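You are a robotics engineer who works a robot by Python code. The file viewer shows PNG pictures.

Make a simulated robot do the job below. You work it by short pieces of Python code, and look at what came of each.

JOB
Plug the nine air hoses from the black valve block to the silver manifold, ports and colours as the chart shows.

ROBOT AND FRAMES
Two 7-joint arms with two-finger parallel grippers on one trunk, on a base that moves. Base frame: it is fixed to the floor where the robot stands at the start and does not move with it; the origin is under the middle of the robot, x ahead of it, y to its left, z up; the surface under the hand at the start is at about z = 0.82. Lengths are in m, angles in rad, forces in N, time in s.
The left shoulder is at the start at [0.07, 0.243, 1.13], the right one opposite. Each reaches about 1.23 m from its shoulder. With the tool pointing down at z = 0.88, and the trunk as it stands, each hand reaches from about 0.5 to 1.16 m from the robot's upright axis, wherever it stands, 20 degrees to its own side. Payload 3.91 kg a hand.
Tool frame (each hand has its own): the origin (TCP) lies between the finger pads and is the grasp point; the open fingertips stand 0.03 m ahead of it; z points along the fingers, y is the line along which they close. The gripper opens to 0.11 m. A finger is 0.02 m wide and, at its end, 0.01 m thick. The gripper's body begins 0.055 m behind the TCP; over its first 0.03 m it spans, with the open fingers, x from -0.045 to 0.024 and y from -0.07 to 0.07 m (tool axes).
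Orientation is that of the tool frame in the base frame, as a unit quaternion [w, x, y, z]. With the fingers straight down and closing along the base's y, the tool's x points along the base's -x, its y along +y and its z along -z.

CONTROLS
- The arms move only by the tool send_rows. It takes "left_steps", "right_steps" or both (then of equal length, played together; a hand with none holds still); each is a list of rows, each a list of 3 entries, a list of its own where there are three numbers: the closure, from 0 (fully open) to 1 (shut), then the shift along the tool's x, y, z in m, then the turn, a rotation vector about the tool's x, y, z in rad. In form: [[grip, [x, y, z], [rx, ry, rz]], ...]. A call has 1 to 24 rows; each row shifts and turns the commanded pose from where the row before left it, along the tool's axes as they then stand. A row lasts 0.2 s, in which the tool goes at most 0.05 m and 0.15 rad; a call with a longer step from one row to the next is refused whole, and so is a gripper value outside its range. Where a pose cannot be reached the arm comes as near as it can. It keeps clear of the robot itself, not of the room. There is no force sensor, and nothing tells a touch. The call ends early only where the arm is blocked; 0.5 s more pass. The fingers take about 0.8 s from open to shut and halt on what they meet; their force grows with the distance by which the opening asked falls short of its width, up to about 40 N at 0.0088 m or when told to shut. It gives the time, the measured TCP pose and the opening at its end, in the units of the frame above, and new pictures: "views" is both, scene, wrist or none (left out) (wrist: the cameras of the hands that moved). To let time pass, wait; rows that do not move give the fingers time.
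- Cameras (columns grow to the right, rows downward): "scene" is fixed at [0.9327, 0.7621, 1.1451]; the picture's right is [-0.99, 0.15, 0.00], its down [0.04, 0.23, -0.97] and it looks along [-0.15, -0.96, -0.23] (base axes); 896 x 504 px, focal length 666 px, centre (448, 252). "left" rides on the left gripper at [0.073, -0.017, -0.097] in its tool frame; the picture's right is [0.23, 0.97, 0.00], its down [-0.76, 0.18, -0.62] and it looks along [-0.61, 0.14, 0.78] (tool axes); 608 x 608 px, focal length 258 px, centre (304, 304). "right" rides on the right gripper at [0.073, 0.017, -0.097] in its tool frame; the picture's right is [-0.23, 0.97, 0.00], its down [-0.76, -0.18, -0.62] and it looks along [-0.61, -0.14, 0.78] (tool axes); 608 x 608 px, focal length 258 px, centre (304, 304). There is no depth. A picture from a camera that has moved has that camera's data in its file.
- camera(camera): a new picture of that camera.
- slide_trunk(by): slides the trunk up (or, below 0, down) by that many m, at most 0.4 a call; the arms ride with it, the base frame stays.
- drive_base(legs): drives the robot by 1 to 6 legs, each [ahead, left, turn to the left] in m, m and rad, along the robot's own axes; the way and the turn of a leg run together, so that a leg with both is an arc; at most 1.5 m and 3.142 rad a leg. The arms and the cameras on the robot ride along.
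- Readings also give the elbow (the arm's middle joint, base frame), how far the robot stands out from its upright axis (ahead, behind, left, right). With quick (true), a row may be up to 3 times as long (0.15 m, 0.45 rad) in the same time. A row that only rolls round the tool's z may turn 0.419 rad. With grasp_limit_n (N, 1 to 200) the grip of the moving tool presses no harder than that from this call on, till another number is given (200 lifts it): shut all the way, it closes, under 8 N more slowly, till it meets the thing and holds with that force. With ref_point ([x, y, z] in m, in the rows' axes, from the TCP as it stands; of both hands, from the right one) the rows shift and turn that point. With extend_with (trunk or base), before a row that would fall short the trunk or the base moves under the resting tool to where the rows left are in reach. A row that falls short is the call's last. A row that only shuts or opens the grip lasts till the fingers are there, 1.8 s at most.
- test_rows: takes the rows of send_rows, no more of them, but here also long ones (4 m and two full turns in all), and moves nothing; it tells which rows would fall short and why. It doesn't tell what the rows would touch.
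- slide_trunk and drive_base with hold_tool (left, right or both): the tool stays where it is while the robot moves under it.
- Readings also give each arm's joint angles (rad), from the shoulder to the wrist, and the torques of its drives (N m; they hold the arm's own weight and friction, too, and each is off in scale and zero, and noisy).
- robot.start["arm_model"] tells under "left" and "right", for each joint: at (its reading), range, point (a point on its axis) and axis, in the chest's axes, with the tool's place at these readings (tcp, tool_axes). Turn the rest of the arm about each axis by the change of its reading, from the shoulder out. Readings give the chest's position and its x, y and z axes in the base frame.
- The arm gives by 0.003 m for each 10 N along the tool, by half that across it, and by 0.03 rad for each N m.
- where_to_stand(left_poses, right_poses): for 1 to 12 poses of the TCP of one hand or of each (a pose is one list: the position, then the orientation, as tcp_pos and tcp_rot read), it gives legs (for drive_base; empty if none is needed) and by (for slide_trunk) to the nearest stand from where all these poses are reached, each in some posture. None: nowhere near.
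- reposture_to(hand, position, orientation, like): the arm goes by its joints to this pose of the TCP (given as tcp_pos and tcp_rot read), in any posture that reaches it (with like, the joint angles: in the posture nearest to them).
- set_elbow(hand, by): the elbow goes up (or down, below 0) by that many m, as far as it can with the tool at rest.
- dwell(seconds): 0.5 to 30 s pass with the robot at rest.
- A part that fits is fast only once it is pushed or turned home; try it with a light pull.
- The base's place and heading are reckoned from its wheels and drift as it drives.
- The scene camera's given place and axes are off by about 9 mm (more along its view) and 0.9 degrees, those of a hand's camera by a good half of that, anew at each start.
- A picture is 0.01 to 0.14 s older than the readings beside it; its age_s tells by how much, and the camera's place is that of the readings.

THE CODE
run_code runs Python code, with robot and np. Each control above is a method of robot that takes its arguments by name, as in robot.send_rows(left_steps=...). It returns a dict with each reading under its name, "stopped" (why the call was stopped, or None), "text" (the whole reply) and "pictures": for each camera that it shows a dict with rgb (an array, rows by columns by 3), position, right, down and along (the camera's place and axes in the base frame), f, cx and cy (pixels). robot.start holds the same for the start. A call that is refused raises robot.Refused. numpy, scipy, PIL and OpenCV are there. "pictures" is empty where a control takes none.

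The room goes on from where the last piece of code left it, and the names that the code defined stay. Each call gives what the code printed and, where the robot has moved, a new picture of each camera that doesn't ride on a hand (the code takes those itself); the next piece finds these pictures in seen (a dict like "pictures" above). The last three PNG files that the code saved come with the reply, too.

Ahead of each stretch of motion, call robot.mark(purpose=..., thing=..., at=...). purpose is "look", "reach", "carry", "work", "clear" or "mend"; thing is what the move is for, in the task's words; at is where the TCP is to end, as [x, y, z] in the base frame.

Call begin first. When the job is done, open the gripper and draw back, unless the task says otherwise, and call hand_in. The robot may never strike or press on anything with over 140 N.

Request:
begin()

```text
The code runs in /workdir/runs/start0.
time: 0.0
left_tcp_pos: [0.8582, 0.0119, 1.1501]
left_tcp_rot: [0.0, -0.001, 1.0, 0.001]
left_width: 0.1098
left_joint angles: [1.546, 0.335, -1.103, 1.415, 1.464, -2.014, 1.051]
left_joint torques: [53.01, 0.36, 17.69, 5.83, -0.41, -0.36, 0.17]
left_elbow: [0.5952, 0.3903, 1.1349]
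right_tcp_pos: [0.4811, -0.5627, 1.1193]
right_tcp_rot: [0.0, -0.001, 1.0, 0.002]
right_width: 0.11
right_joint angles: [0.417, 2.063, -0.311, 2.19, 2.018, -1.428, 0.41]
right_joint torques: [9.91, 37.56, 20.61, -6.74, -0.47, -0.26, 0.09]
right_elbow: [0.0032, -0.7229, 1.368]
trunk travel left (down, up): [-0.575, 0.365]
robot x, y, heading: [0.0024, -0.0025, -0.003]
stands out: [0.922, 0.27, 0.483, 0.825]
chest position: [0.0096, -0.0038, 1.129]
chest axes: [[1.0, 0.0, -0.0078], [0.0, 1.0, 0.0035], [0.0078, -0.0035, 1.0]]
at 0 s; pictures: scene
```

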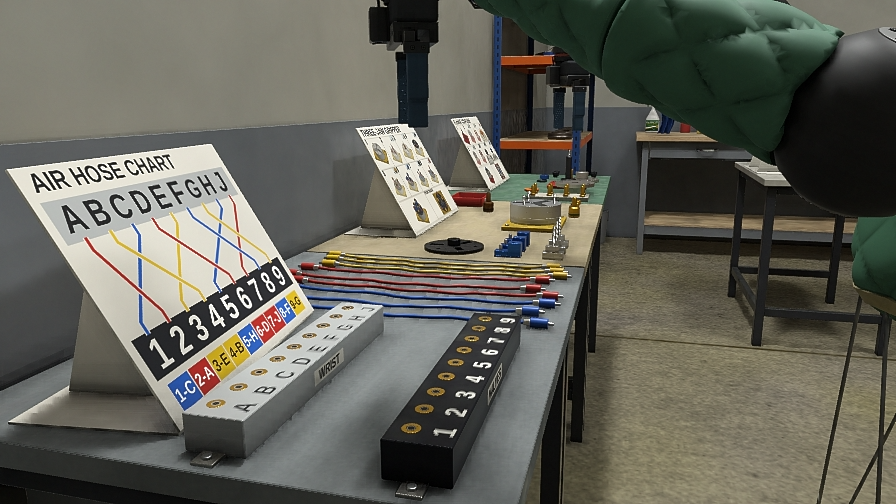

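```python
from PIL import Image
import cv2, json
print(robot.start.keys())
print(json.dumps(robot.start["arm_model"],default=str))
P={}
for c in ['scene','left','right']:
    r=robot.camera(camera=c)
    p=r['pictures'][c]; P[c]=p
    print(c,{k:v for k,v in p.items() if k!='rgb'})
    im=Image.fromarray(p['rgb'])
    im.resize((im.width*2,im.height*2),Image.LANCZOS).save(f'{c}.png')
print(r['text'])
```

```text
dict_keys(['stopped', 'text', 'time', 'left_tcp_pos', 'left_tcp_rot', 'left_width', 'left_joint angles', 'left_joint torques', 'left_elbow', 'right_tcp_pos', 'right_tcp_rot', 'right_width', 'right_joint angles', 'right_joint torques', 'right_elbow', 'trunk travel left (down, up)', 'robot x, y, heading', 'stands out', 'chest position', 'chest axes', 'pictures', 'arm_model'])
{"left": {"at": [1.54601, 0.33598, -1.1034, 1.41616, 1.46381, -2.01463, 1.04999], "range": [[-1.15192, 2.96706], [-0.40143, 2.56563], [-2.56563, 2.56563], [0.03491, 2.51327], [-2.86234, 2.86234], [-2.00713, 2.00713], [-3.00197, 3.00197]], "point": [[0.0612, 0.1598, 0.0007], [0.0612, 0.2465, 0.0004], [0.2143, 0.2999, -0.0024], [0.5829, 0.3935, 0.0077], [0.6867, 0.2857, 0.0748], [0.8373, 0.0207, 0.2243], [0.8381, 0.0204, 0.1693]], "axis": [[0.0, -1.0, 0.0035], [0.017, 0.0035, 0.9998], [-0.944, -0.3296, 0.0172], [0.1333, -0.4284, -0.8937], [-0.4437, 0.7805, -0.4404], [-0.8669, -0.4984, -0.0099], [-0.0147, 0.0057, 0.9999]], "slides": [false, false, false, false, false, false, false], "tcp": [0.8401, 0.0197, 0.0343], "tool_axes": [[-0.9999, -0.001, -0.0147], [-0.0009, 1.0, -0.0057], [0.0147, -0.0057, -0.9999]]}, "right": {"at": [0.41678, 2.06228, -0.31049, 2.19004, 2.0176, -1.42785, 0.41068], "range": [[-1.15192, 2.96706], [-0.40143, 2.56563], [-2.56563, 2.56563], [0.03491, 2.51327], [-2.86234, 2.86234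], [-2.00713, 2.00713], [-3.00197, 3.00197]], "point": [[0.0612, -0.1519, 0.0018], [0.0612, -0.2385, 0.0021], [0.0296, -0.3813, 0.0723], [-0.0077, -0.7198, 0.2418], [0.1529, -0.6866, 0.237], [0.4617, -0.5529, 0.1924], [0.4625, -0.5532, 0.1374]], "axis": [[0.0, -1.0, 0.0035], [-0.9112, -0.0014, -0.4119], [-0.1944, -0.8801, 0.4331], [-0.0673, 0.4525, 0.8892], [0.9097, 0.3938, -0.1315], [0.3986, -0.9171, 0.0109], [0.0145, -0.0056, -0.9999]], "slides": [false, false, false, false, false, false, false], "tcp": [0.4644, -0.554, 0.0024], "tool_axes": [[-0.9999, 0.0005, -0.0145], [0.0006, 1.0, -0.0056], [0.0145, -0.0056, -0.9999]]}}
scene {'position': array([0.9327, 0.7621, 1.1451]), 'right': array([-0.9882,  0.1533,  0.    ]), 'down': array([ 0.0356,  0.2292, -0.9727]), 'along': array([-0.1491, -0.9612, -0.232 ]), 'f': 666.5, 'cx': 448.0, 'cy': 252.0, 'age_s': 0.119}
left {'position': array([ 0.7849, -0.0057,  1.2479]), 'right': array([-2.273e-01,  9.738e-01, -6.000e-04]), 'down': array([0.7618, 0.1781, 0.6227]), 'along': array([ 0.6066,  0.141 , -0.7824]), 'f': 258.0, 'cx': 304.0, 'cy': 304.0, 'age_s': 0.119}
right {'position': array([ 0.4087, -0.5449,  1.2162]), 'right': array([0.2273, 0.9738, 0.0015]), 'down': array([ 0.7619, -0.1787,  0.6225]), 'along': array([ 0.6066, -0.1403, -0.7826]), 'f': 258.0, 'cx': 304.0, 'cy': 304.0, 'age_s': 0.108}
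taken
at 0 s; pictures: scene.png, left.png, right.png
```

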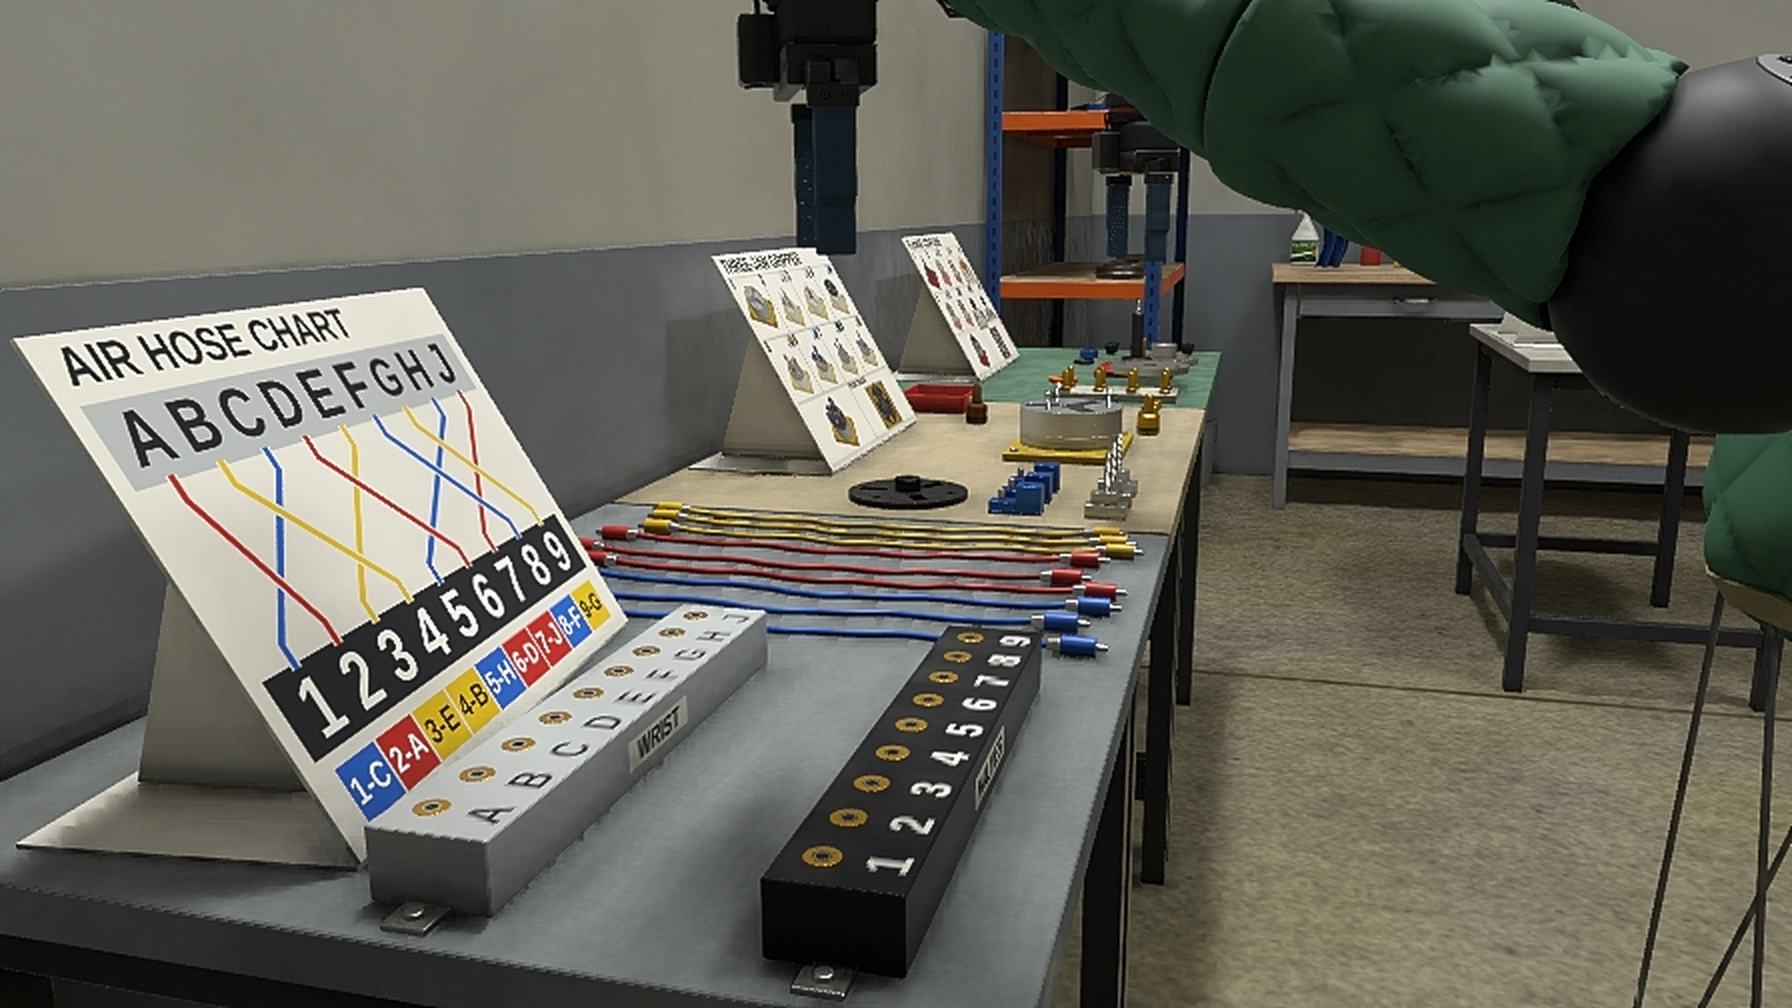

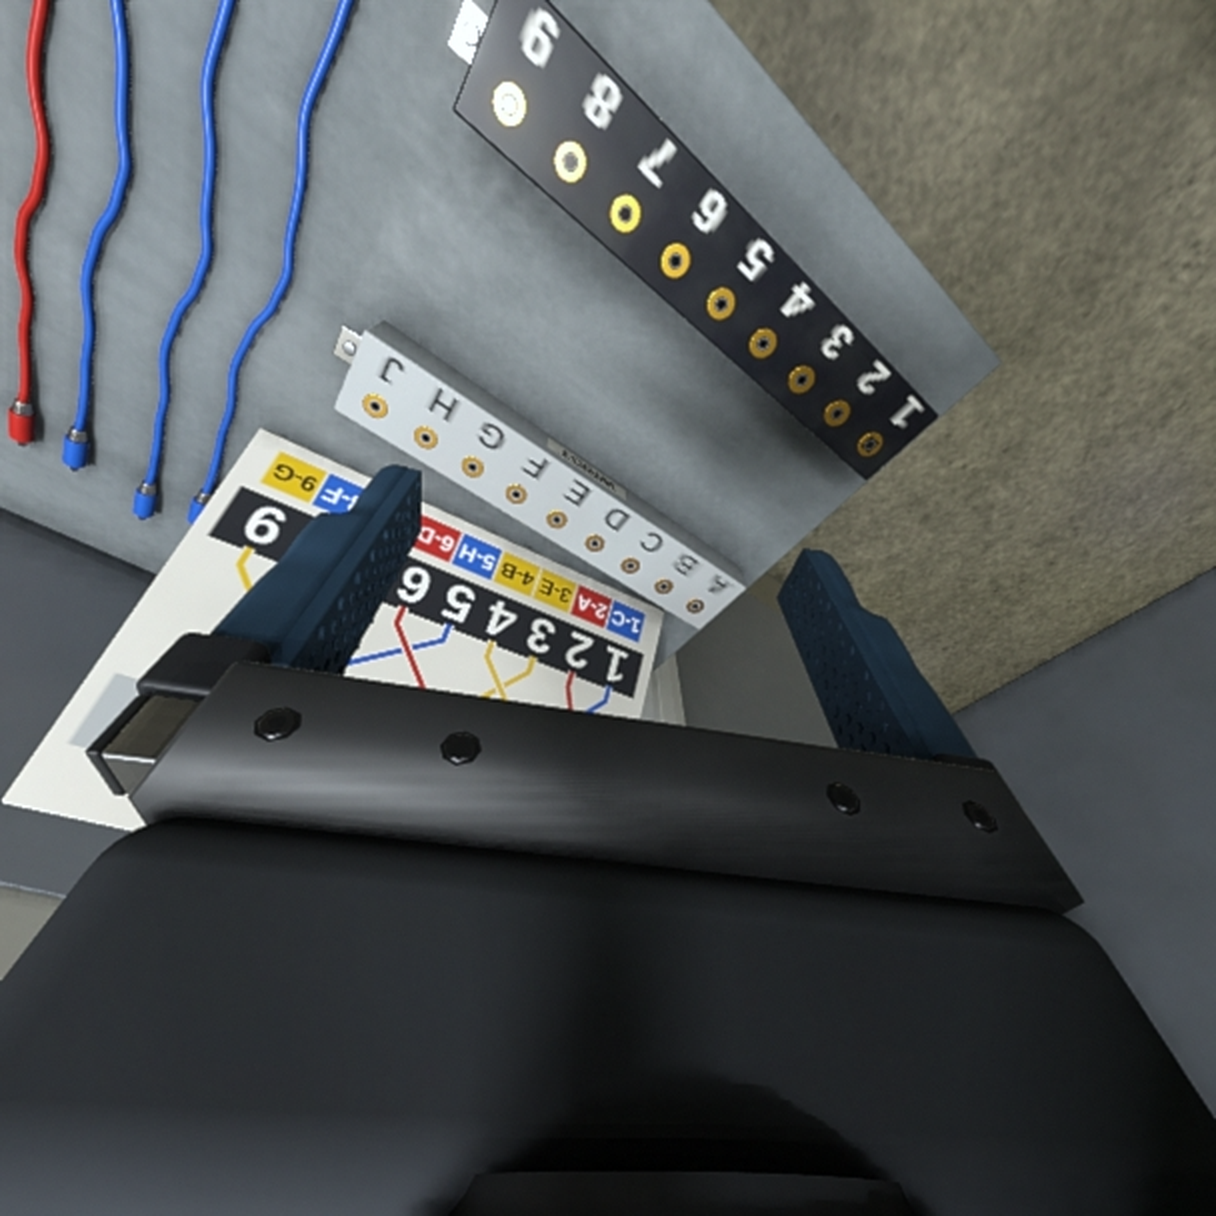

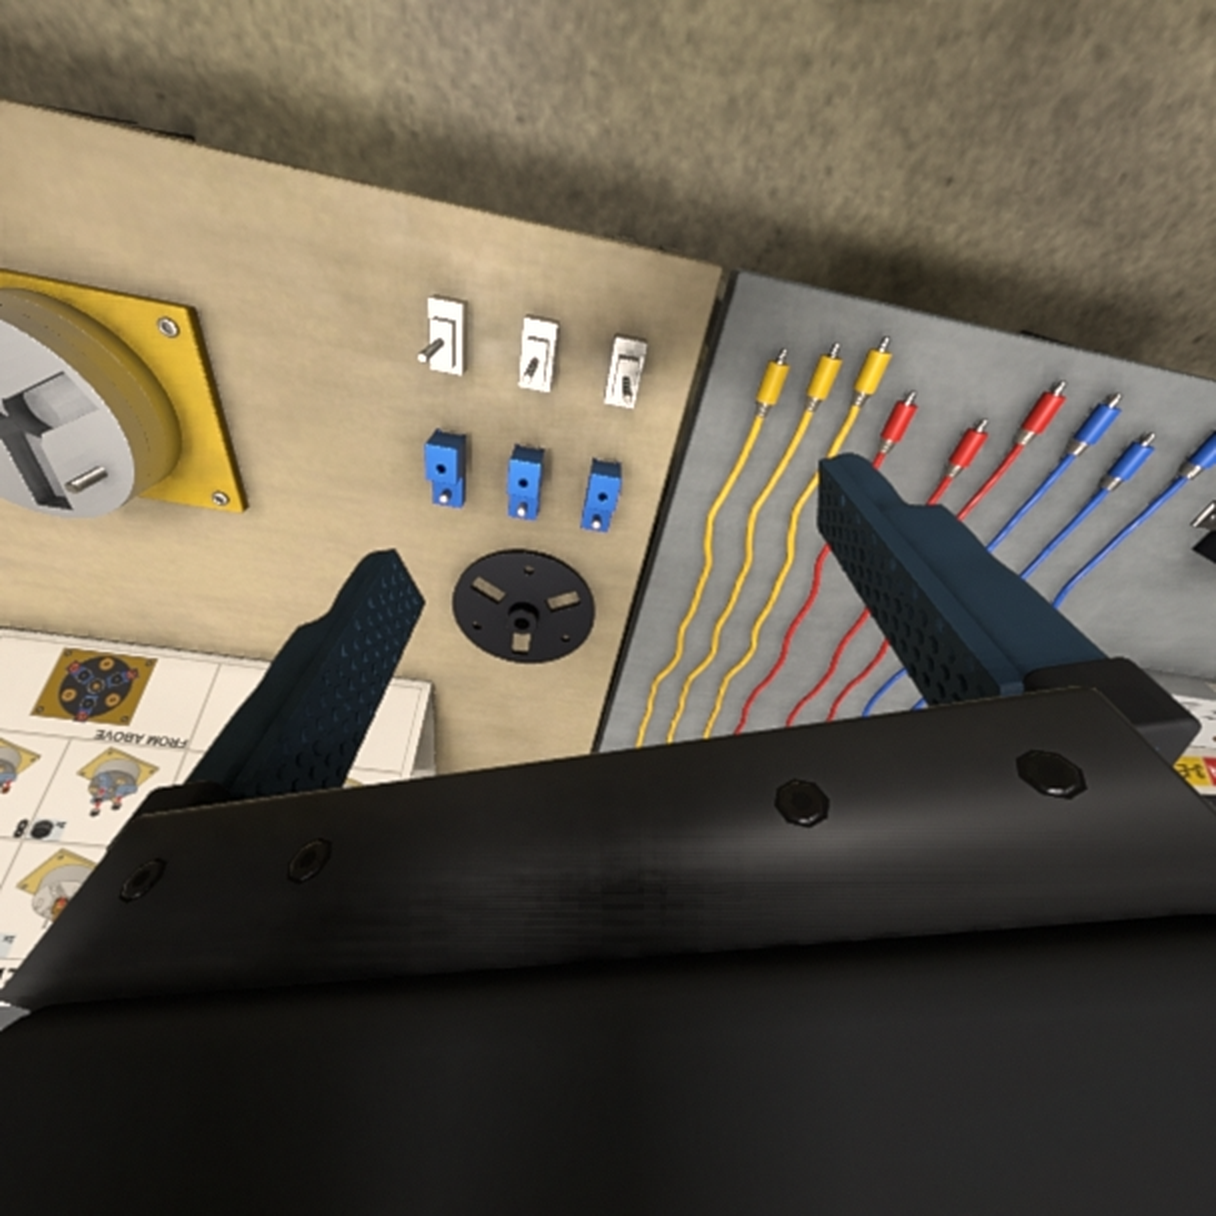

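```python
def crop(p,x0,y0,x1,y1,s,name,grid=False):
    rgb=p['rgb'] if isinstance(p,dict) else p
    im=Image.fromarray(rgb).crop((x0,y0,x1,y1)).resize((int((x1-x0)*s),int((y1-y0)*s)),Image.BICUBIC)
    if name: im.save(name)
    return im
crop(P['scene'],130,250,330,430,6,'a.png')
crop(P['scene'],480,245,600,345,10,'b.png')
crop(P['right'],360,155,608,290,6,'c.png')
```

```text
at 0 s; pictures: a.png, b.png, c.png
```

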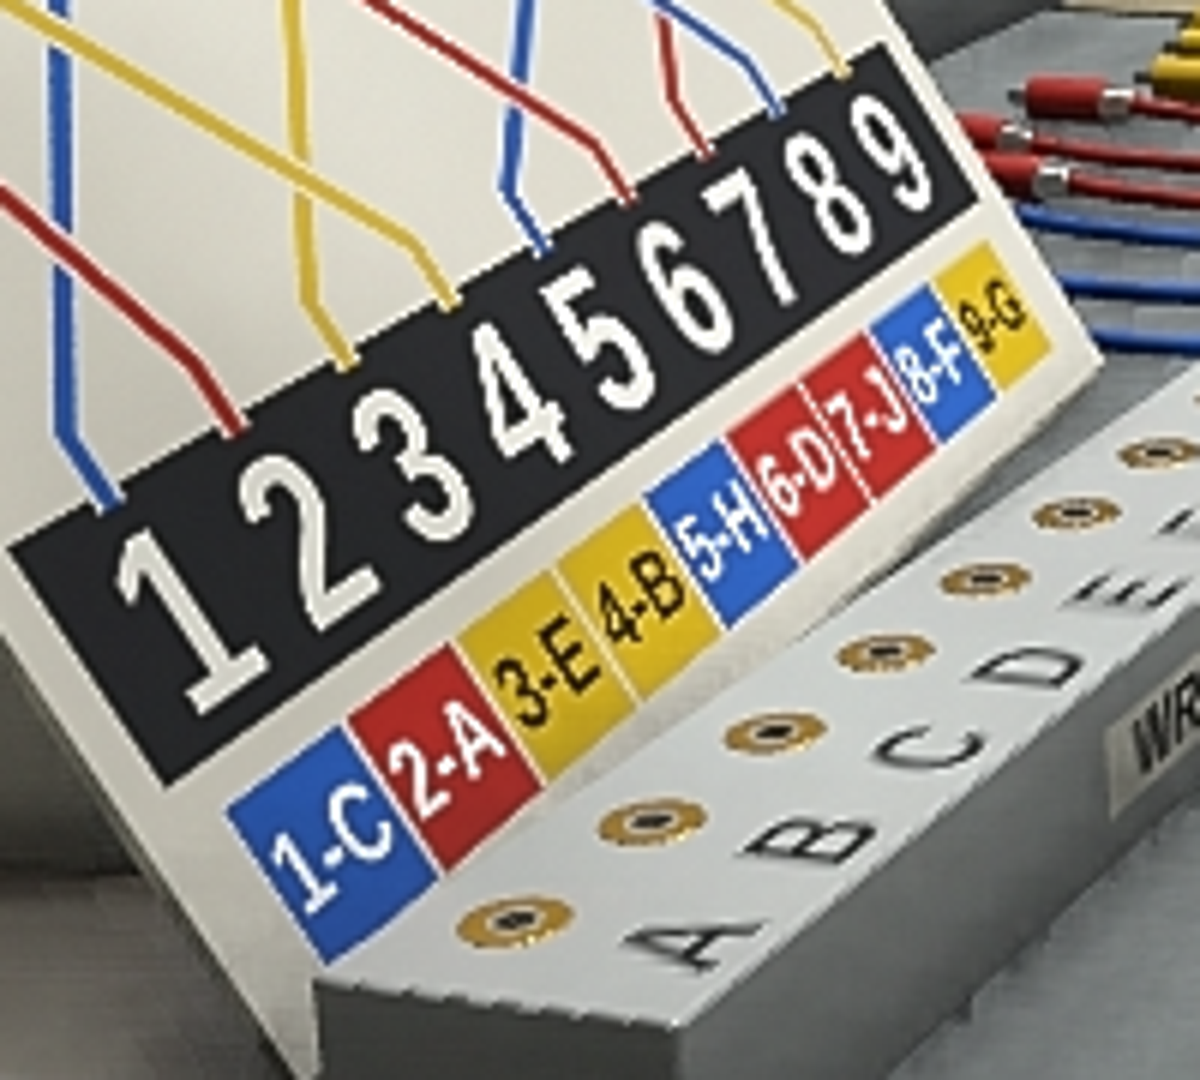

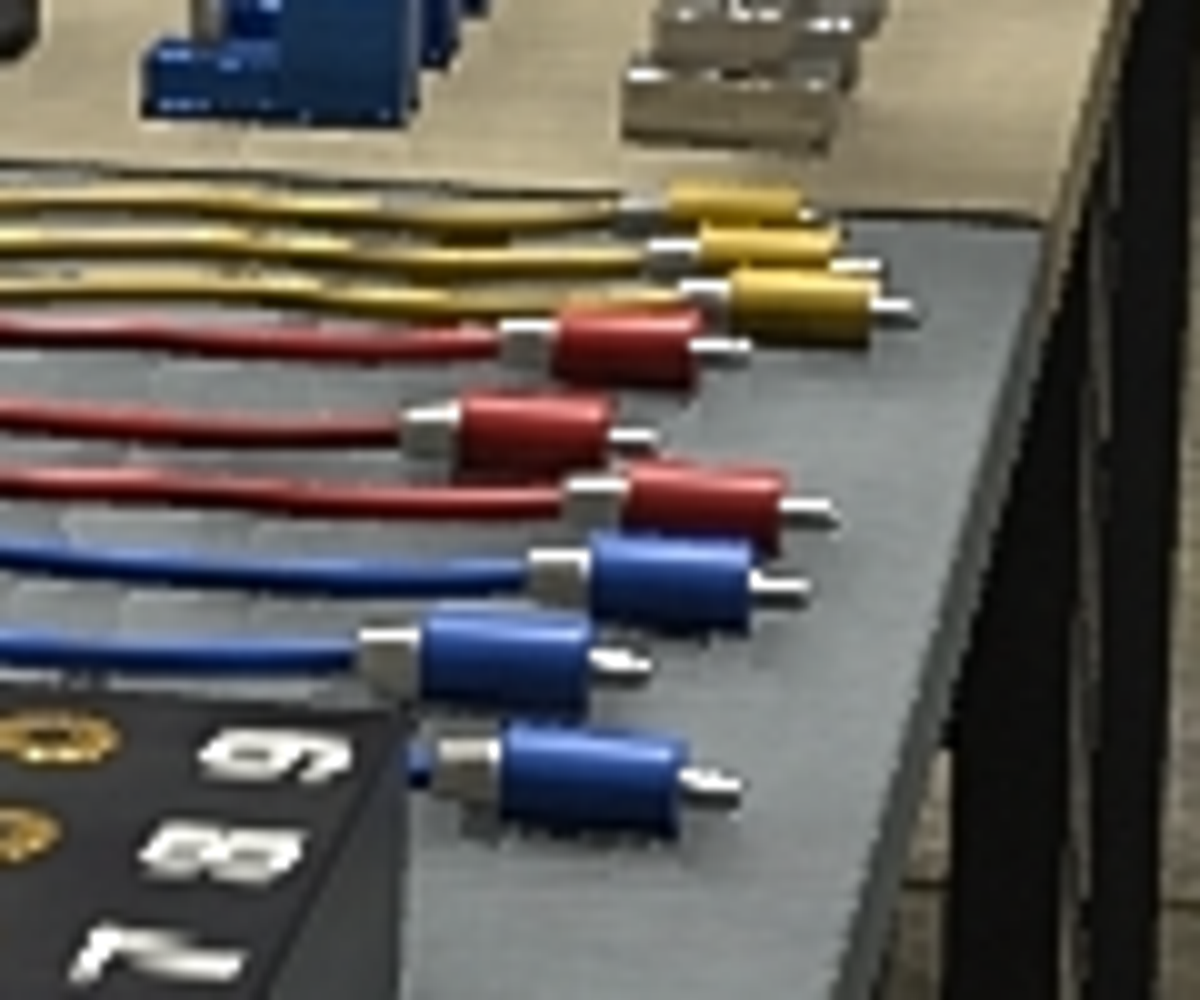

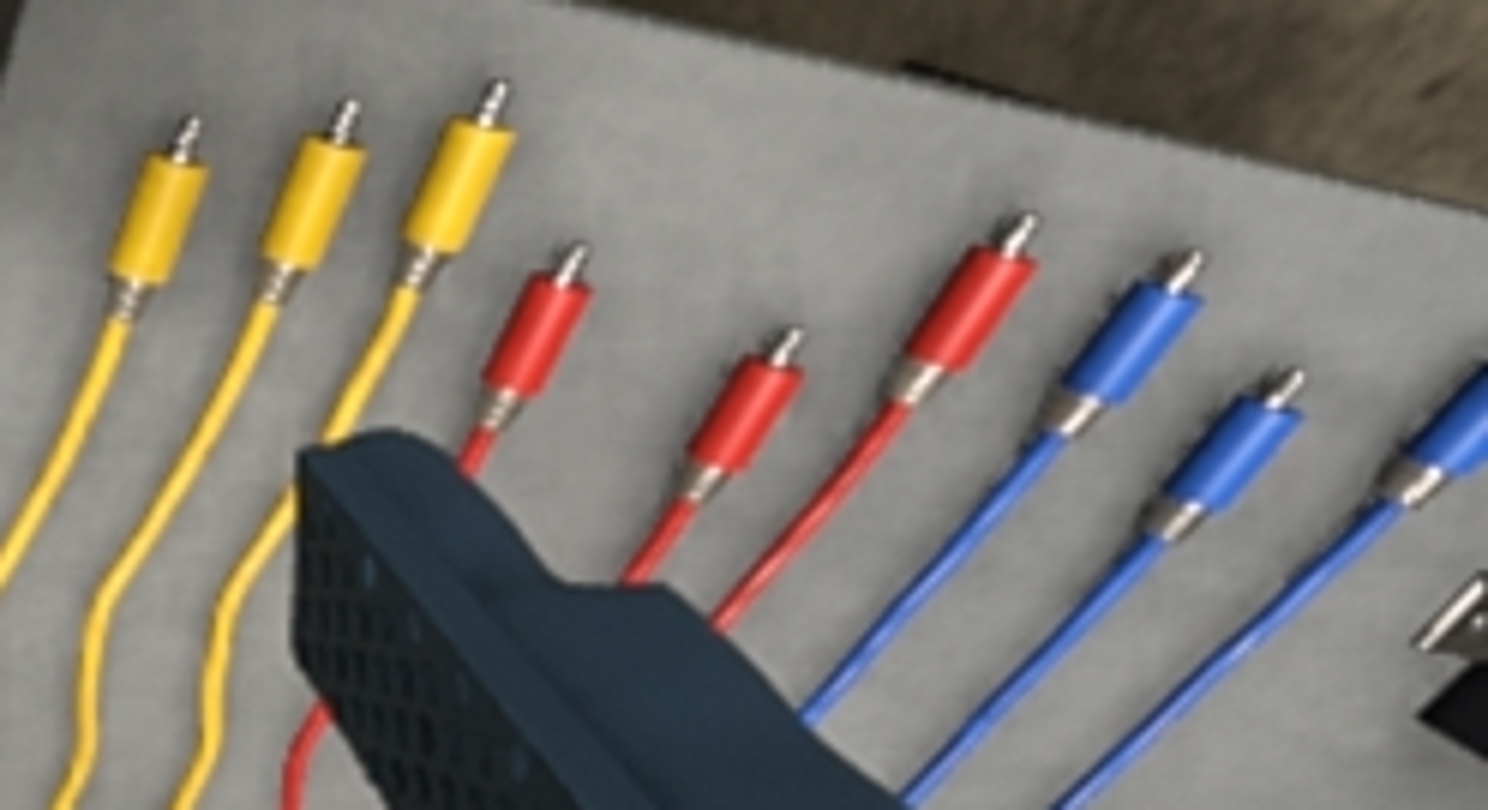

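```python
np.set_printoptions(precision=4,suppress=True,linewidth=150)
from scipy.spatial.transform import Rotation as Rot
from scipy.optimize import least_squares
def ray(p,u,v):
    d=np.array(p['along'])+np.array(p['right'])*(u-p['cx'])/p['f']+np.array(p['down'])*(v-p['cy'])/p['f']
    return np.array(p['position']),d/np.linalg.norm(d)
def onz(p,u,v,z):
    o,d=ray(p,u,v); return o+d*(z-o[2])/d[2]
def proj(p,X):
    q=np.array(X)-np.array(p['position'])
    z=q@np.array(p['along'])
    return np.stack([p['cx']+p['f']*(q@np.array(p['right']))/z,p['cy']+p['f']*(q@np.array(p['down']))/z],-1)
def tri(obs):
    A=np.zeros((3,3));b=np.zeros(3)
    for p,u,v in obs:
        o,d=ray(p,u,v);M=np.eye(3)-np.outer(d,d);A+=M;b+=M@o
    X=np.linalg.solve(A,b)
    return X,[np.linalg.norm(np.cross(X-ray(*o)[0],ray(*o)[1])) for o in obs]
Ls={'1':(870,444),'2':(836,413),'3':(801,379),'4':(762,343),'5':(720,303),'6':(675,260),'7':(625,213),'8':(570,161),'9':(509,103),
'A':(695,606),'B':(664,586),'C':(630,565),'D':(594,543),'E':(556,519),'F':(516,494),'G':(472,467),'H':(425,437),'J':(375,405)}
Ss={'1':(822,856),'2':(847,817),'3':(870,783),'4':(891,752),'5':(910,724),'6':(927,700),'7':(942,677),'8':(957,656),'9':(969,637),
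'A':(431,807),'B':(476,774),'C':(517,744),'D':(554,717),'E':(588,693),'F':(618,671),'G':(646,651),'H':(671,632),'J':(694,615)}
for k in Ls:
    X,e=tri([(P['left'],Ls[k][0]/2,Ls[k][1]/2),(P['scene'],Ss[k][0]/2,Ss[k][1]/2)])
    print(k,X,np.array(e))
print('near plugs')
Rr=[(158,220),(312,205),(460,187),(538,337),(746,415),(972,310),(1133,343),(1235,453)]
Sr=[(735,205),(770,255),(802,308),(627,348),(535,432),(703,505),(670,584),(505,662)]
for a,b in zip(Rr,Sr):
    X,e=tri([(P['right'],360+a[0]/6,155+a[1]/6),(P['scene'],480+b[0]/10,245+b[1]/10)])
    print(X,np.array(e),onz(P['right'],360+a[0]/6,155+a[1]/6,0.828))
print('far plugs')
for a in [(21,425),(76,450),(146,502),(200,510)]:
    print(onz(P['left'],a[0]/2,a[1]/2,0.828))
print('table', onz(P['left'],999/2,366/2,0.82),onz(P['left'],710/2,0,0.82),onz(P['left'],0,515/2,0.82),onz(P['right'],737/2,270/2,0.82),onz(P['right'],1216/2,380/2,0.82))
print('chart', tri([(P['left'],261/2,429/2),(P['scene'],627/2,620/2)]),tri([(P['left'],3/2,801/2),(P['scene'],424/2,289/2)]))
```

```text
1 [0.8834 0.2253 0.8567] [0.0008 0.0008]
2 [0.868  0.1884 0.856 ] [0.0009 0.0009]
3 [0.8521 0.1524 0.8554] [0.0008 0.0008]
4 [0.8363 0.1158 0.8549] [0.0012 0.0012]
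5 [0.8202 0.079  0.8544] [0.0013 0.0013]
6 [0.8043 0.0429 0.8533] [0.0014 0.0014]
7 [0.7884 0.0061 0.8528] [0.0015 0.0015]
8 [ 0.7721 -0.0308  0.8522] [0.0019 0.0019]
9 [ 0.7561 -0.0681  0.8514] [0.0016 0.0016]
A [1.0646 0.146  0.8562] [0.0019 0.0019]
B [1.049  0.1101 0.8557] [0.0019 0.0019]
C [1.0334 0.0732 0.8552] [0.0022 0.0022]
D [1.0178 0.0365 0.8549] [0.0026 0.0026]
E [ 1.0019 -0.      0.8543] [0.003 0.003]
F [ 0.9864 -0.036   0.8539] [0.0032 0.0032]
G [ 0.9707 -0.0731  0.8532] [0.0037 0.0037]
H [ 0.9549 -0.1102  0.8526] [0.0035 0.0035]
J [ 0.9392 -0.147   0.8519] [0.0034 0.0034]
near plugs
[ 0.5381 -0.4505  0.8183] [0.0019 0.0019] [ 0.5368 -0.4534  0.828 ]
[ 0.543  -0.4139  0.8181] [0.002 0.002] [ 0.5416 -0.4178  0.828 ]
[ 0.5477 -0.379   0.8173] [0.0016 0.0016] [ 0.5454 -0.3839  0.828 ]
[ 0.5886 -0.3567  0.818 ] [0.0025 0.0025] [ 0.5866 -0.362   0.828 ]
[ 0.6215 -0.3021  0.8198] [0.0026 0.0026] [ 0.6198 -0.3075  0.828 ]
[ 0.6061 -0.2526  0.8206] [0.0016 0.0016] [ 0.604  -0.2584  0.828 ]
[ 0.6244 -0.2108  0.8211] [0.0014 0.0014] [ 0.6221 -0.2168  0.828 ]
[ 0.6618 -0.1751  0.8221] [0.0018 0.0018] [ 0.6599 -0.1808  0.828 ]
far plugs
[ 1.0341 -0.4371  0.828 ]
[ 1.0473 -0.4019  0.828 ]
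[ 1.0866 -0.3599  0.828 ]
[ 1.0842 -0.3149  0.828 ]
table [0.8156 0.3109 0.82  ] [0.6901 0.0292 0.82  ] [ 1.1377 -0.5028  0.82  ] [ 0.4634 -0.4716  0.82  ] [ 0.6105 -0.1374  0.82  ]
chart (array([ 0.9928, -0.2519,  0.8175]), [np.float64(0.005102224369422208), np.float64(0.005102224369422367)]) (array([ 1.1302, -0.2869,  1.0765]), [np.float64(0.00699850692026983), np.float64(0.006998506920269603)])
at 0 s; pictures: none, as the robot has not moved
```

```python
AM=robot.start['arm_model']
def rodr(ax,t):
    K=np.array([[0,-ax[2],ax[1]],[ax[2],0,-ax[0]],[-ax[1],ax[0],0]])
    return np.eye(3)+np.sin(t)*K+(1-np.cos(t))*K@K
MOD={h:dict(at=np.array(AM[h]['at']),rng=np.array(AM[h]['range']),pt=np.array(AM[h]['point']),ax=np.array([np.array(a)/np.linalg.norm(a) for a in AM[h]['axis']]),tcp=np.array(AM[h]['tcp']),R=Rot.from_matrix(np.array(AM[h]['tool_axes']).T).as_matrix()) for h in AM}
def fk(h,q,full=False):
    m=MOD[h];R=np.eye(3);t=np.zeros(3);pts=[];axs=[]
    for i in range(7):
        pts.append(R@m['pt'][i]+t);axs.append(R@m['ax'][i])
        Ri=rodr(m['ax'][i],q[i]-m['at'][i])
        t=t+R@(m['pt'][i]-Ri@m['pt'][i]);R=R@Ri
    p=R@m['tcp']+t;Rt=R@m['R']
    if full: return p,Rt,np.array(pts),np.array(axs)
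    return p,Rt
def jac(p,pts,axs):
    return np.vstack([np.cross(axs,p-pts).T,axs.T])
def ik(h,p,R,q0,it=60,center=0.0):
    q=np.array(q0,float);m=MOD[h];lo,hi=m['rng'].T;mid=(lo+hi)/2;half=(hi-lo)/2
    for k in range(it):
        pc,Rc,pts,axs=fk(h,q,True)
        e=np.r_[p-pc,0.3*Rot.from_matrix(R@Rc.T).as_rotvec()]
        J=jac(pc,pts,axs);J[3:]*=0.3
        Ji=J.T@np.linalg.inv(J@J.T+1e-4*np.eye(6))
        dq=Ji@e
        if center>0 and k<it-8:
            x=(q-mid)/half
            dq+=(np.eye(7)-np.linalg.pinv(J)@J)@(-center*np.sign(x)*np.abs(x)**5)
        elif np.linalg.norm(e)<1e-4: break
        n=np.abs(dq).max()
        if n>0.4:dq*=0.4/n
        q=np.clip(q+dq,lo,hi)
    pc,Rc=fk(h,q)
    return q,np.linalg.norm(np.r_[p-pc,0.3*Rot.from_matrix(R@Rc.T).as_rotvec()])
for h in MOD:
    p,R,pts,axs=fk(h,MOD[h]['at'],True)
    print(h,np.linalg.norm(pts[3]-pts[1]),np.linalg.norm(pts[5]-pts[3]),np.linalg.norm(p-pts[5]))
    print(fk(h,np.zeros(7),True))
TH=np.radians(-23.45)
RT=Rot.from_euler('z',TH).as_matrix()   # table frame -> base
def T2B(x): return RT@np.array(x,float)
def B2T(x): return RT.T@np.array(x,float)
for nm,(u,v),z in [('chart br',(261,429),0.82),('blue1',(200,510),0.827),('blue2',(146,502),0.827),('blue3',(76,450),0.827),('red1',(21,425),0.827),('manif corner',(335,408),0.853),('manif corner',(366,332),0.853),('valve corner',(455,108),0.853),('valve corner',(938,416),0.853),('valve corner',(867,478),0.853),('tab',(349,346),0.825)]:
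    print(nm,B2T(onz(P['left'],u/2,v/2,z)))
for a in Rr: print(B2T(onz(P['right'],360+a[0]/6,155+a[1]/6,0.827)))
crop(P['left'],0,170,180,290,8,'a.png')
crop(P['left'],150,200,450,420,5,'b.png')
crop(P['scene'],340,0,640,140,5,'c.png')
```

```text
left 0.5420638154313566 0.5006143825341018 0.1900232617339256
(array([ 0.0707,  0.2421, -1.2296]), array([[-1.    ,  0.0001,  0.0078],
       [ 0.0001,  1.    , -0.0035],
       [-0.0078, -0.0035, -1.    ]]), array([[ 0.0612,  0.1598,  0.0007],
       [ 0.0612,  0.2465,  0.0004],
       [ 0.0625,  0.2459, -0.1618],
       [ 0.1025,  0.2445, -0.5401],
       [ 0.0666,  0.2439, -0.7001],
       [ 0.0692,  0.2427, -1.0396],
       [ 0.0696,  0.2425, -1.0946]]), array([[ 0.    , -1.    ,  0.0035],
       [ 1.    ,  0.    ,  0.0078],
       [-0.0078,  0.0036,  1.    ],
       [-0.0001, -1.    ,  0.0035],
       [-0.0078,  0.0035,  1.    ],
       [-0.0001, -1.    ,  0.0035],
       [-0.0078,  0.0035,  1.    ]]))
right 0.5420820878796864 0.5006319306636363 0.1900223671045069
(array([ 0.0707, -0.2429, -1.2279]), array([[-1.    , -0.0001,  0.0078],
       [-0.0001,  1.    , -0.0036],
       [-0.0078, -0.0036, -1.    ]]), array([[ 0.0612, -0.1519,  0.0018],
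       [ 0.0612, -0.2385,  0.0021],
       [ 0.0624, -0.239 , -0.1601],
       [ 0.1024, -0.2404, -0.5384],
       [ 0.0665, -0.2409, -0.6985],
       [ 0.0692, -0.2421, -1.0379],
       [ 0.0697, -0.2423, -1.0929]]), array([[ 0.    , -1.    ,  0.0035],
       [-1.    ,  0.    , -0.0078],
       [ 0.0078, -0.0035, -1.    ],
       [ 0.    , -1.    ,  0.0035],
       [ 0.0078, -0.0036, -1.    ],
       [-0.    , -1.    ,  0.0036],
       [ 0.0078, -0.0036, -1.    ]]))
chart br [1.0153 0.1652 0.82  ]
blue1 [1.1209 0.1422 0.827 ]
blue2 [1.1411 0.1017 0.827 ]
blue3 [1.1217 0.0475 0.827 ]
red1 [1.1236 0.0098 0.827 ]
manif corner [0.9432 0.2165 0.853 ]
manif corner [0.8796 0.2167 0.853 ]
valve corner [0.7419 0.2161 0.853 ]
valve corner [0.6778 0.5837 0.853 ]
valve corner [0.7404 0.5829 0.853 ]
tab [0.9074 0.2035 0.825 ]
[ 0.6731 -0.202   0.827 ]
[ 0.6633 -0.1673  0.827 ]
[ 0.6533 -0.1347  0.827 ]
[ 0.6824 -0.0981  0.827 ]
[ 0.6912 -0.0347  0.827 ]
[0.6571 0.0042 0.827 ]
[0.6571 0.0496 0.827 ]
[0.6776 0.0978 0.827 ]
at 0 s; pictures: a.png, b.png, c.png
```

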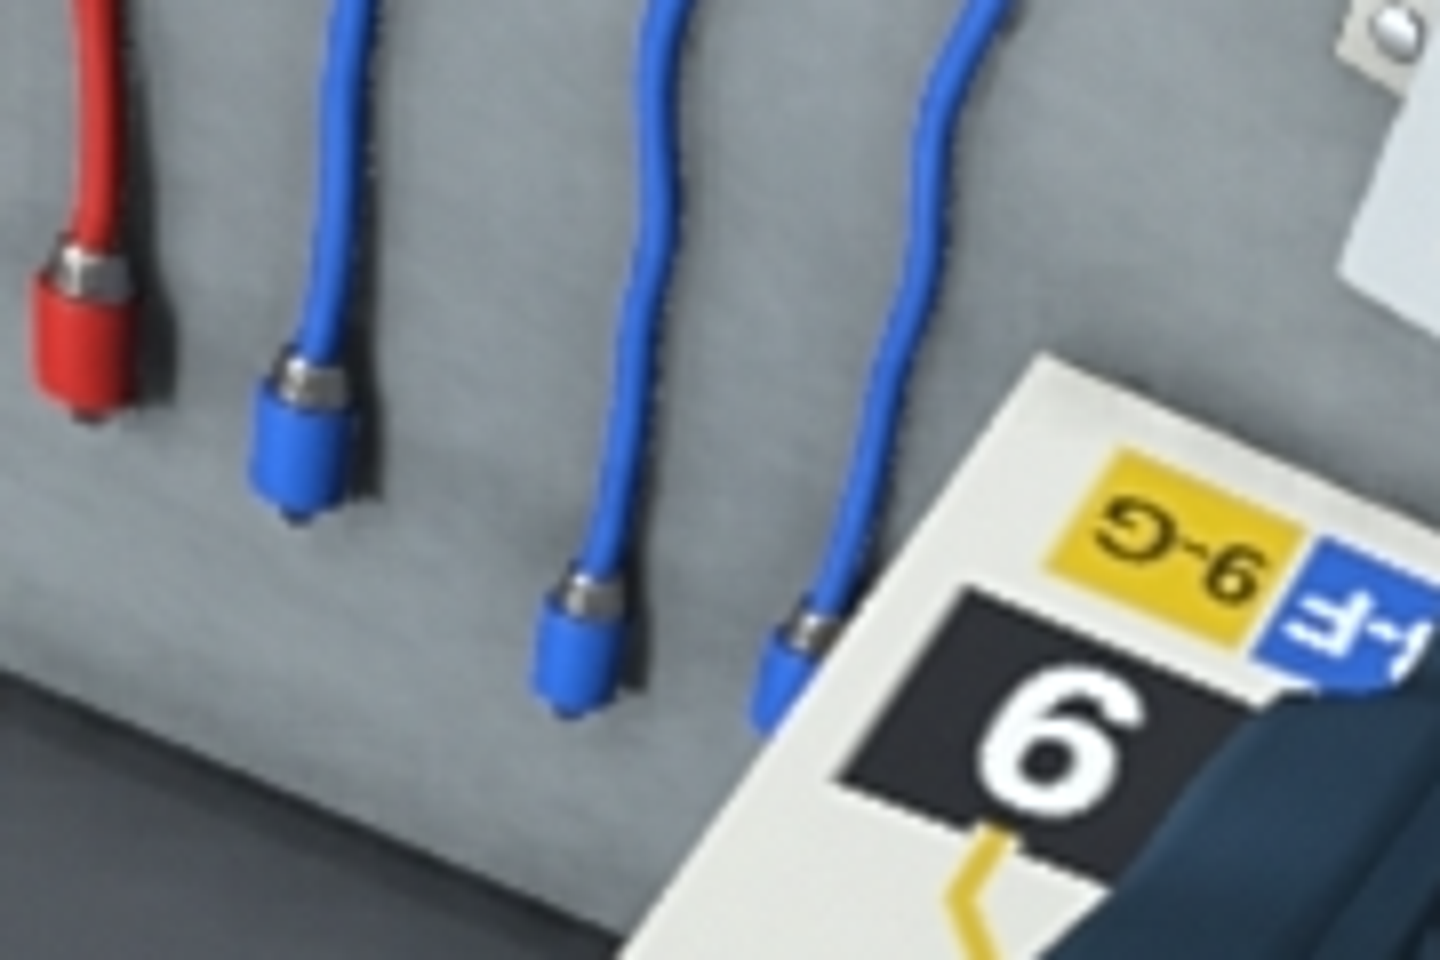

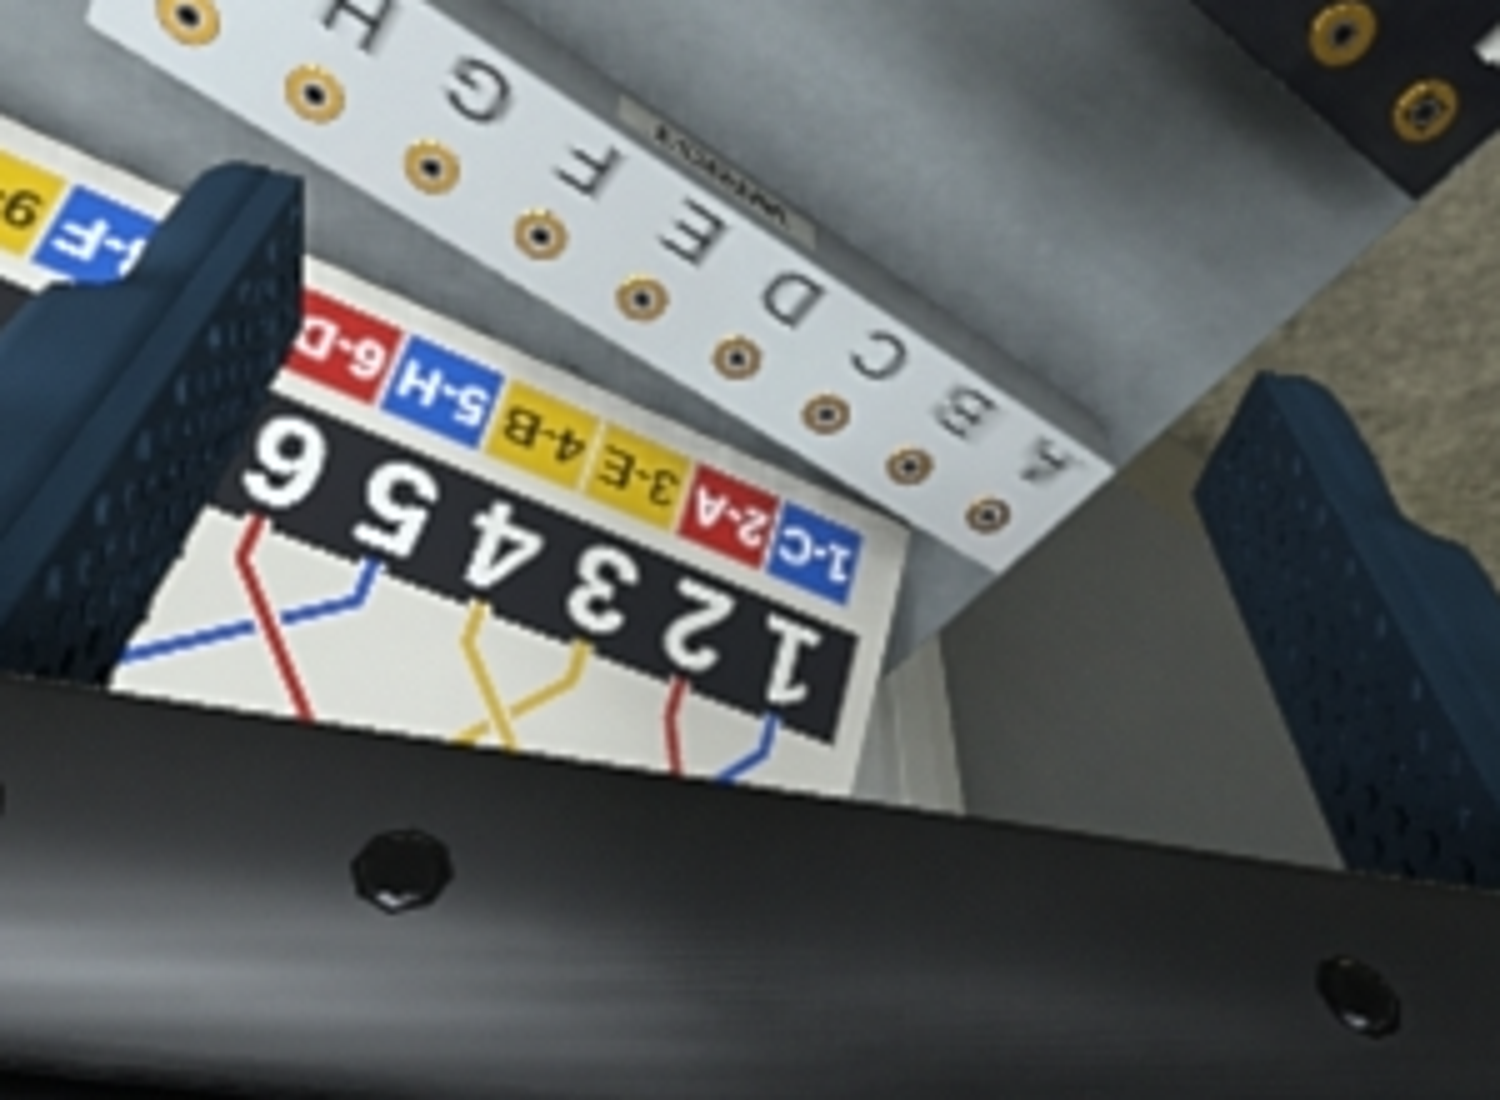

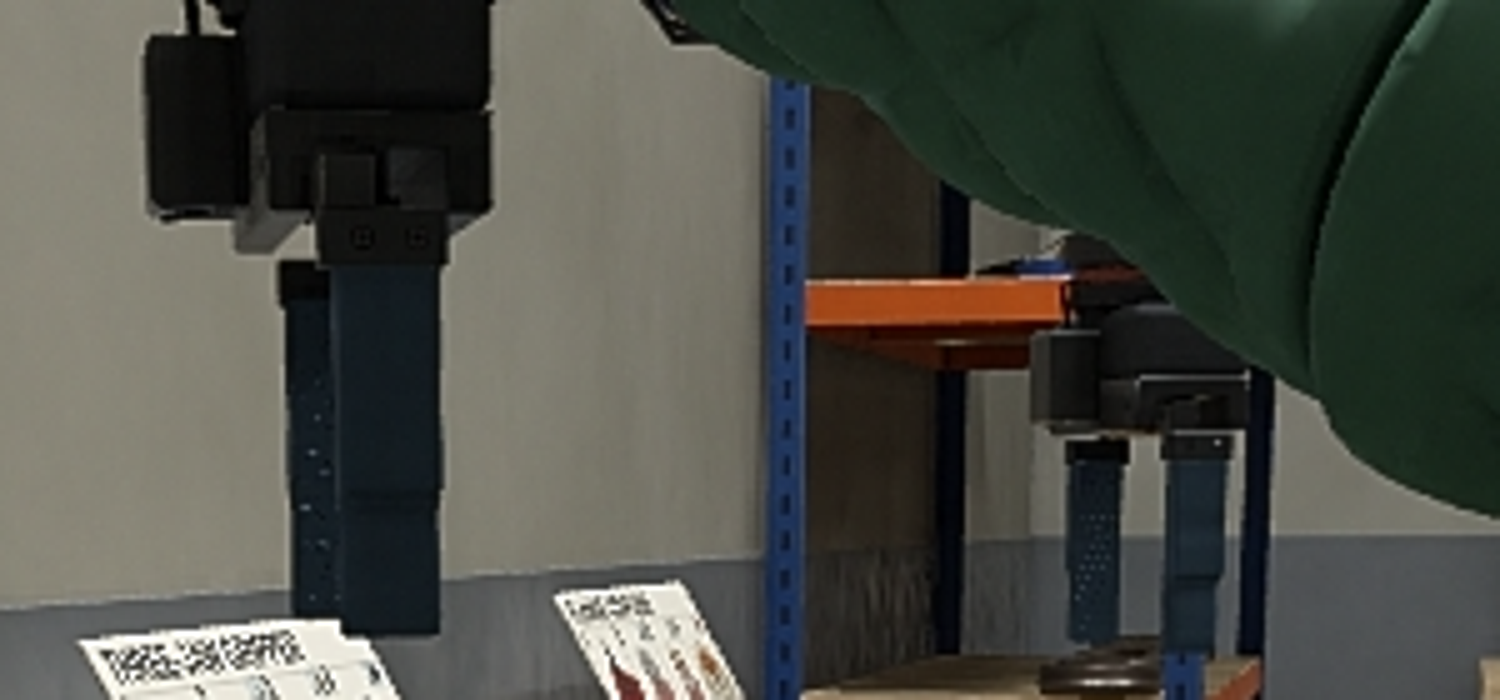

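```python
LIM=MOD['left']['rng']
def frame(z,x):
    z=np.array(z,float);z/=np.linalg.norm(z);x=np.array(x,float);x-=z*(x@z);x/=np.linalg.norm(x)
    return np.column_stack([x,np.cross(z,x),z])
def Ry(t): return Rot.from_euler('y',t).as_matrix()
def Rz(t): return Rot.from_euler('z',t).as_matrix()
R0=np.diag([-1.,1,-1])
SW=np.radians(np.arange(-180,180,4))
def aik(h,p,R,dz=0):
    # p,R in the robot's own frame. returns q (2*N,7), elbow (2N,3), wrist
    s=1 if h=='left' else -1
    S=np.array([0.07,0.243*s,1.13+dz]);W=p-0.19*R[:,2];w=W-S;d=np.linalg.norm(w)
    u=np.array([0.0358,0,-0.5409]);f=np.array([-0.0372,0,-0.4992])
    lu,lf=np.linalg.norm(u),np.linalg.norm(f)
    c=(d*d-lu*lu-lf*lf)/(2*lu*lf)
    if abs(c)>1: return None
    q4=np.arccos(c)+np.arctan2(0.0358,0.5409)+np.arctan2(0.0372,0.4992)
    w0=u+Ry(-q4)@f
    n=w/d
    Ra=Rot.align_vectors([n],[w0/np.linalg.norm(w0)])[0]
    R3=Rot.from_rotvec(SW[:,None]*n)*Ra
    e=R3.as_euler('YXZ')
    q1=-e[:,0];q2=e[:,1]*s;q3=e[:,2]*s
    alt=np.stack([q1+np.pi,np.pi-q2,q3+np.pi],1);alt=(alt+np.pi)%(2*np.pi)-np.pi
    Rw=(R3*Rot.from_euler('y',-q4)).inv()*Rot.from_matrix(R@R0.T)
    e2=Rw.as_euler('ZYZ')
    A=np.stack([e2[:,0]*s,-e2[:,1],e2[:,2]*s],1)
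    B=np.stack([A[:,0]+np.pi,-A[:,1],A[:,2]+np.pi],1);B=(B+np.pi)%(2*np.pi)-np.pi
    sh=np.stack([q1,q2,q3],1);q4=np.full((len(SW),1),q4)
    Q=np.vstack([np.hstack([x,q4,y]) for x in (sh,alt) for y in (A,B)])
    E=np.tile(S+R3.apply(u),(4,1))
    marg=np.minimum(Q-LIM[:,0],LIM[:,1]-Q).min(1)
    return Q,E,W,marg
def qR(q): return Rot.from_quat([q[1],q[2],q[3],q[0]]).as_matrix()
for h in ['left','right']:
    Q,E,W,m=aik(h,np.array(robot.start[h+'_tcp_pos']),qR(robot.start[h+'_tcp_rot']))
    i=np.argmin(np.linalg.norm(Q-robot.start[h+'_joint angles'],axis=1));print(Q[i],E[i],robot.start[h+'_joint angles'],robot.start[h+'_elbow'])
def nearG(phi,case): 
    c,s=np.cos(phi),np.sin(phi);k=1 if case=='A' else -1
    return frame([-s,0,-c],k*np.array([c,0,-s]))
def nearI(phi,case,az=0):
    c,s=np.cos(phi),np.sin(phi);k=1 if case=='A' else -1
    return Rz(az)@frame([c,0,-s],k*np.array([s,0,c]))
def farG(phi):
    c,s=np.cos(phi),np.sin(phi);return frame([s,0,-c],[c,0,s])
def farI(phi,az=np.pi/2):
    c,s=np.cos(phi),np.sin(phi);return Rz(az)@frame([c,0,-s],[-s,0,-c])
def best(h,pt,R,st):
    a0,b0,psi,dz=st
    Rr_=Rz(-psi)
    p=Rr_@(np.array(pt)-0.024*R[:,2]-[a0,b0,0])
    o=aik(h,p,Rr_@R,dz)
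    if o is None: return -1,None,None
    Q,E,W,m=o
    m=np.where(E[:,2]>0.95,m,-1)
    i=np.argmax(m);return m[i],Q[i],Rz(psi)@E[i]+[a0,b0,0]
import itertools,time
t=time.time()
for case,phn in [('A',15),('B',35)]:
    ph=np.radians(phn);pf=np.radians(48)
    res=[]
    for st in itertools.product([0.05,0.15,0.25],[-0.1,0.05,0.2],np.radians([0,23,45]),[0.1,0.22,0.33]):
        L=[best('left',[0.67,b,0.827],nearG(ph,case),st)[0] for b in(-0.2,0.14)]+[best('left',[0.72,b,0.87],nearI(ph,case),st)[0] for b in(0.24,0.56)]
        Rr2=[best('right',[1.13,b,0.827],farG(pf),st)[0] for b in(-0.2,0.1)]+[best('right',[0.92,b,0.87],farI(pf),st)[0] for b in(0.24,0.56)]
        res.append((min(L+Rr2),st,L,Rr2))
    res.sort(key=lambda x:-x[0])
    print(case)
    for x in res[:8]: print(np.round(x[0],2),np.round(x[1],2),np.round(x[2],2),np.round(x[3],2))
print(time.time()-t)
```

```text
[ 1.5593  0.3259 -1.1352  1.3838  1.4725 -1.9942  1.0362] [0.593  0.3854 1.1391] [1.546, 0.335, -1.103, 1.415, 1.464, -2.014, 1.051] [0.5952, 0.3903, 1.1349]
[ 0.3825  2.0536 -0.2972  2.1706  2.0143 -1.4215  0.4002] [ 0.0115 -0.727   1.3671] [0.417, 2.063, -0.311, 2.19, 2.018, -1.428, 0.41] [0.0032, -0.7229, 1.368]
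A
0.33 [ 0.15 -0.1   0.4   0.22] [0.35 0.63 0.42 0.72] [0.89 0.87 0.96 0.33]
0.32 [ 0.25 -0.1   0.4   0.33] [0.42 0.6  0.49 0.79] [0.84 0.82 0.91 0.32]
0.28 [ 0.25 -0.1   0.4   0.22] [0.4  0.45 0.28 0.6 ] [0.66 0.73 0.75 0.4 ]
0.26 [ 0.05 -0.1   0.4   0.1 ] [0.28 0.63 0.42 0.73] [1.01 0.9  0.98 0.26]
0.24 [ 0.15 -0.1   0.4   0.1 ] [0.35 0.54 0.24 0.56] [0.75 0.78 0.85 0.4 ]
0.19 [0.25 0.2  0.   0.33] [0.19 0.6  0.46 0.41] [1.07 0.92 0.84 0.47]
0.19 [0.15 0.2  0.   0.22] [0.19 0.62 0.35 0.29] [0.98 0.88 0.93 0.44]
0.19 [0.25 0.2  0.   0.22] [0.2  0.45 0.25 0.19] [0.89 0.88 0.69 0.51]
B
0.32 [ 0.25 -0.1   0.4   0.33] [0.36 0.57 0.4  0.7 ] [0.84 0.82 0.91 0.32]
0.3 [ 0.15 -0.1   0.4   0.22] [0.3  0.53 0.37 0.67] [0.89 0.87 0.96 0.33]
0.22 [ 0.05 -0.1   0.4   0.1 ] [0.22 0.48 0.42 0.72] [1.01 0.9  0.98 0.26]
0.22 [ 0.15 -0.1   0.4   0.1 ] [0.3  0.51 0.22 0.54] [0.75 0.78 0.85 0.4 ]
0.21 [ 0.25 -0.1   0.4   0.22] [0.36 0.54 0.21 0.53] [0.66 0.73 0.75 0.4 ]
0.18 [ 0.15 -0.1   0.4   0.33] [0.27 0.55 0.55 0.84] [1.07 0.83 0.92 0.18]
0.17 [0.25 0.05 0.   0.33] [0.46 0.64 0.28 0.42] [1.02 0.69 0.77 0.17]
0.16 [0.25 0.2  0.   0.33] [0.16 0.68 0.36 0.3 ] [1.07 0.92 0.84 0.47]
2.364635705947876
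at 0 s; pictures: none, as the robot has not moved
```

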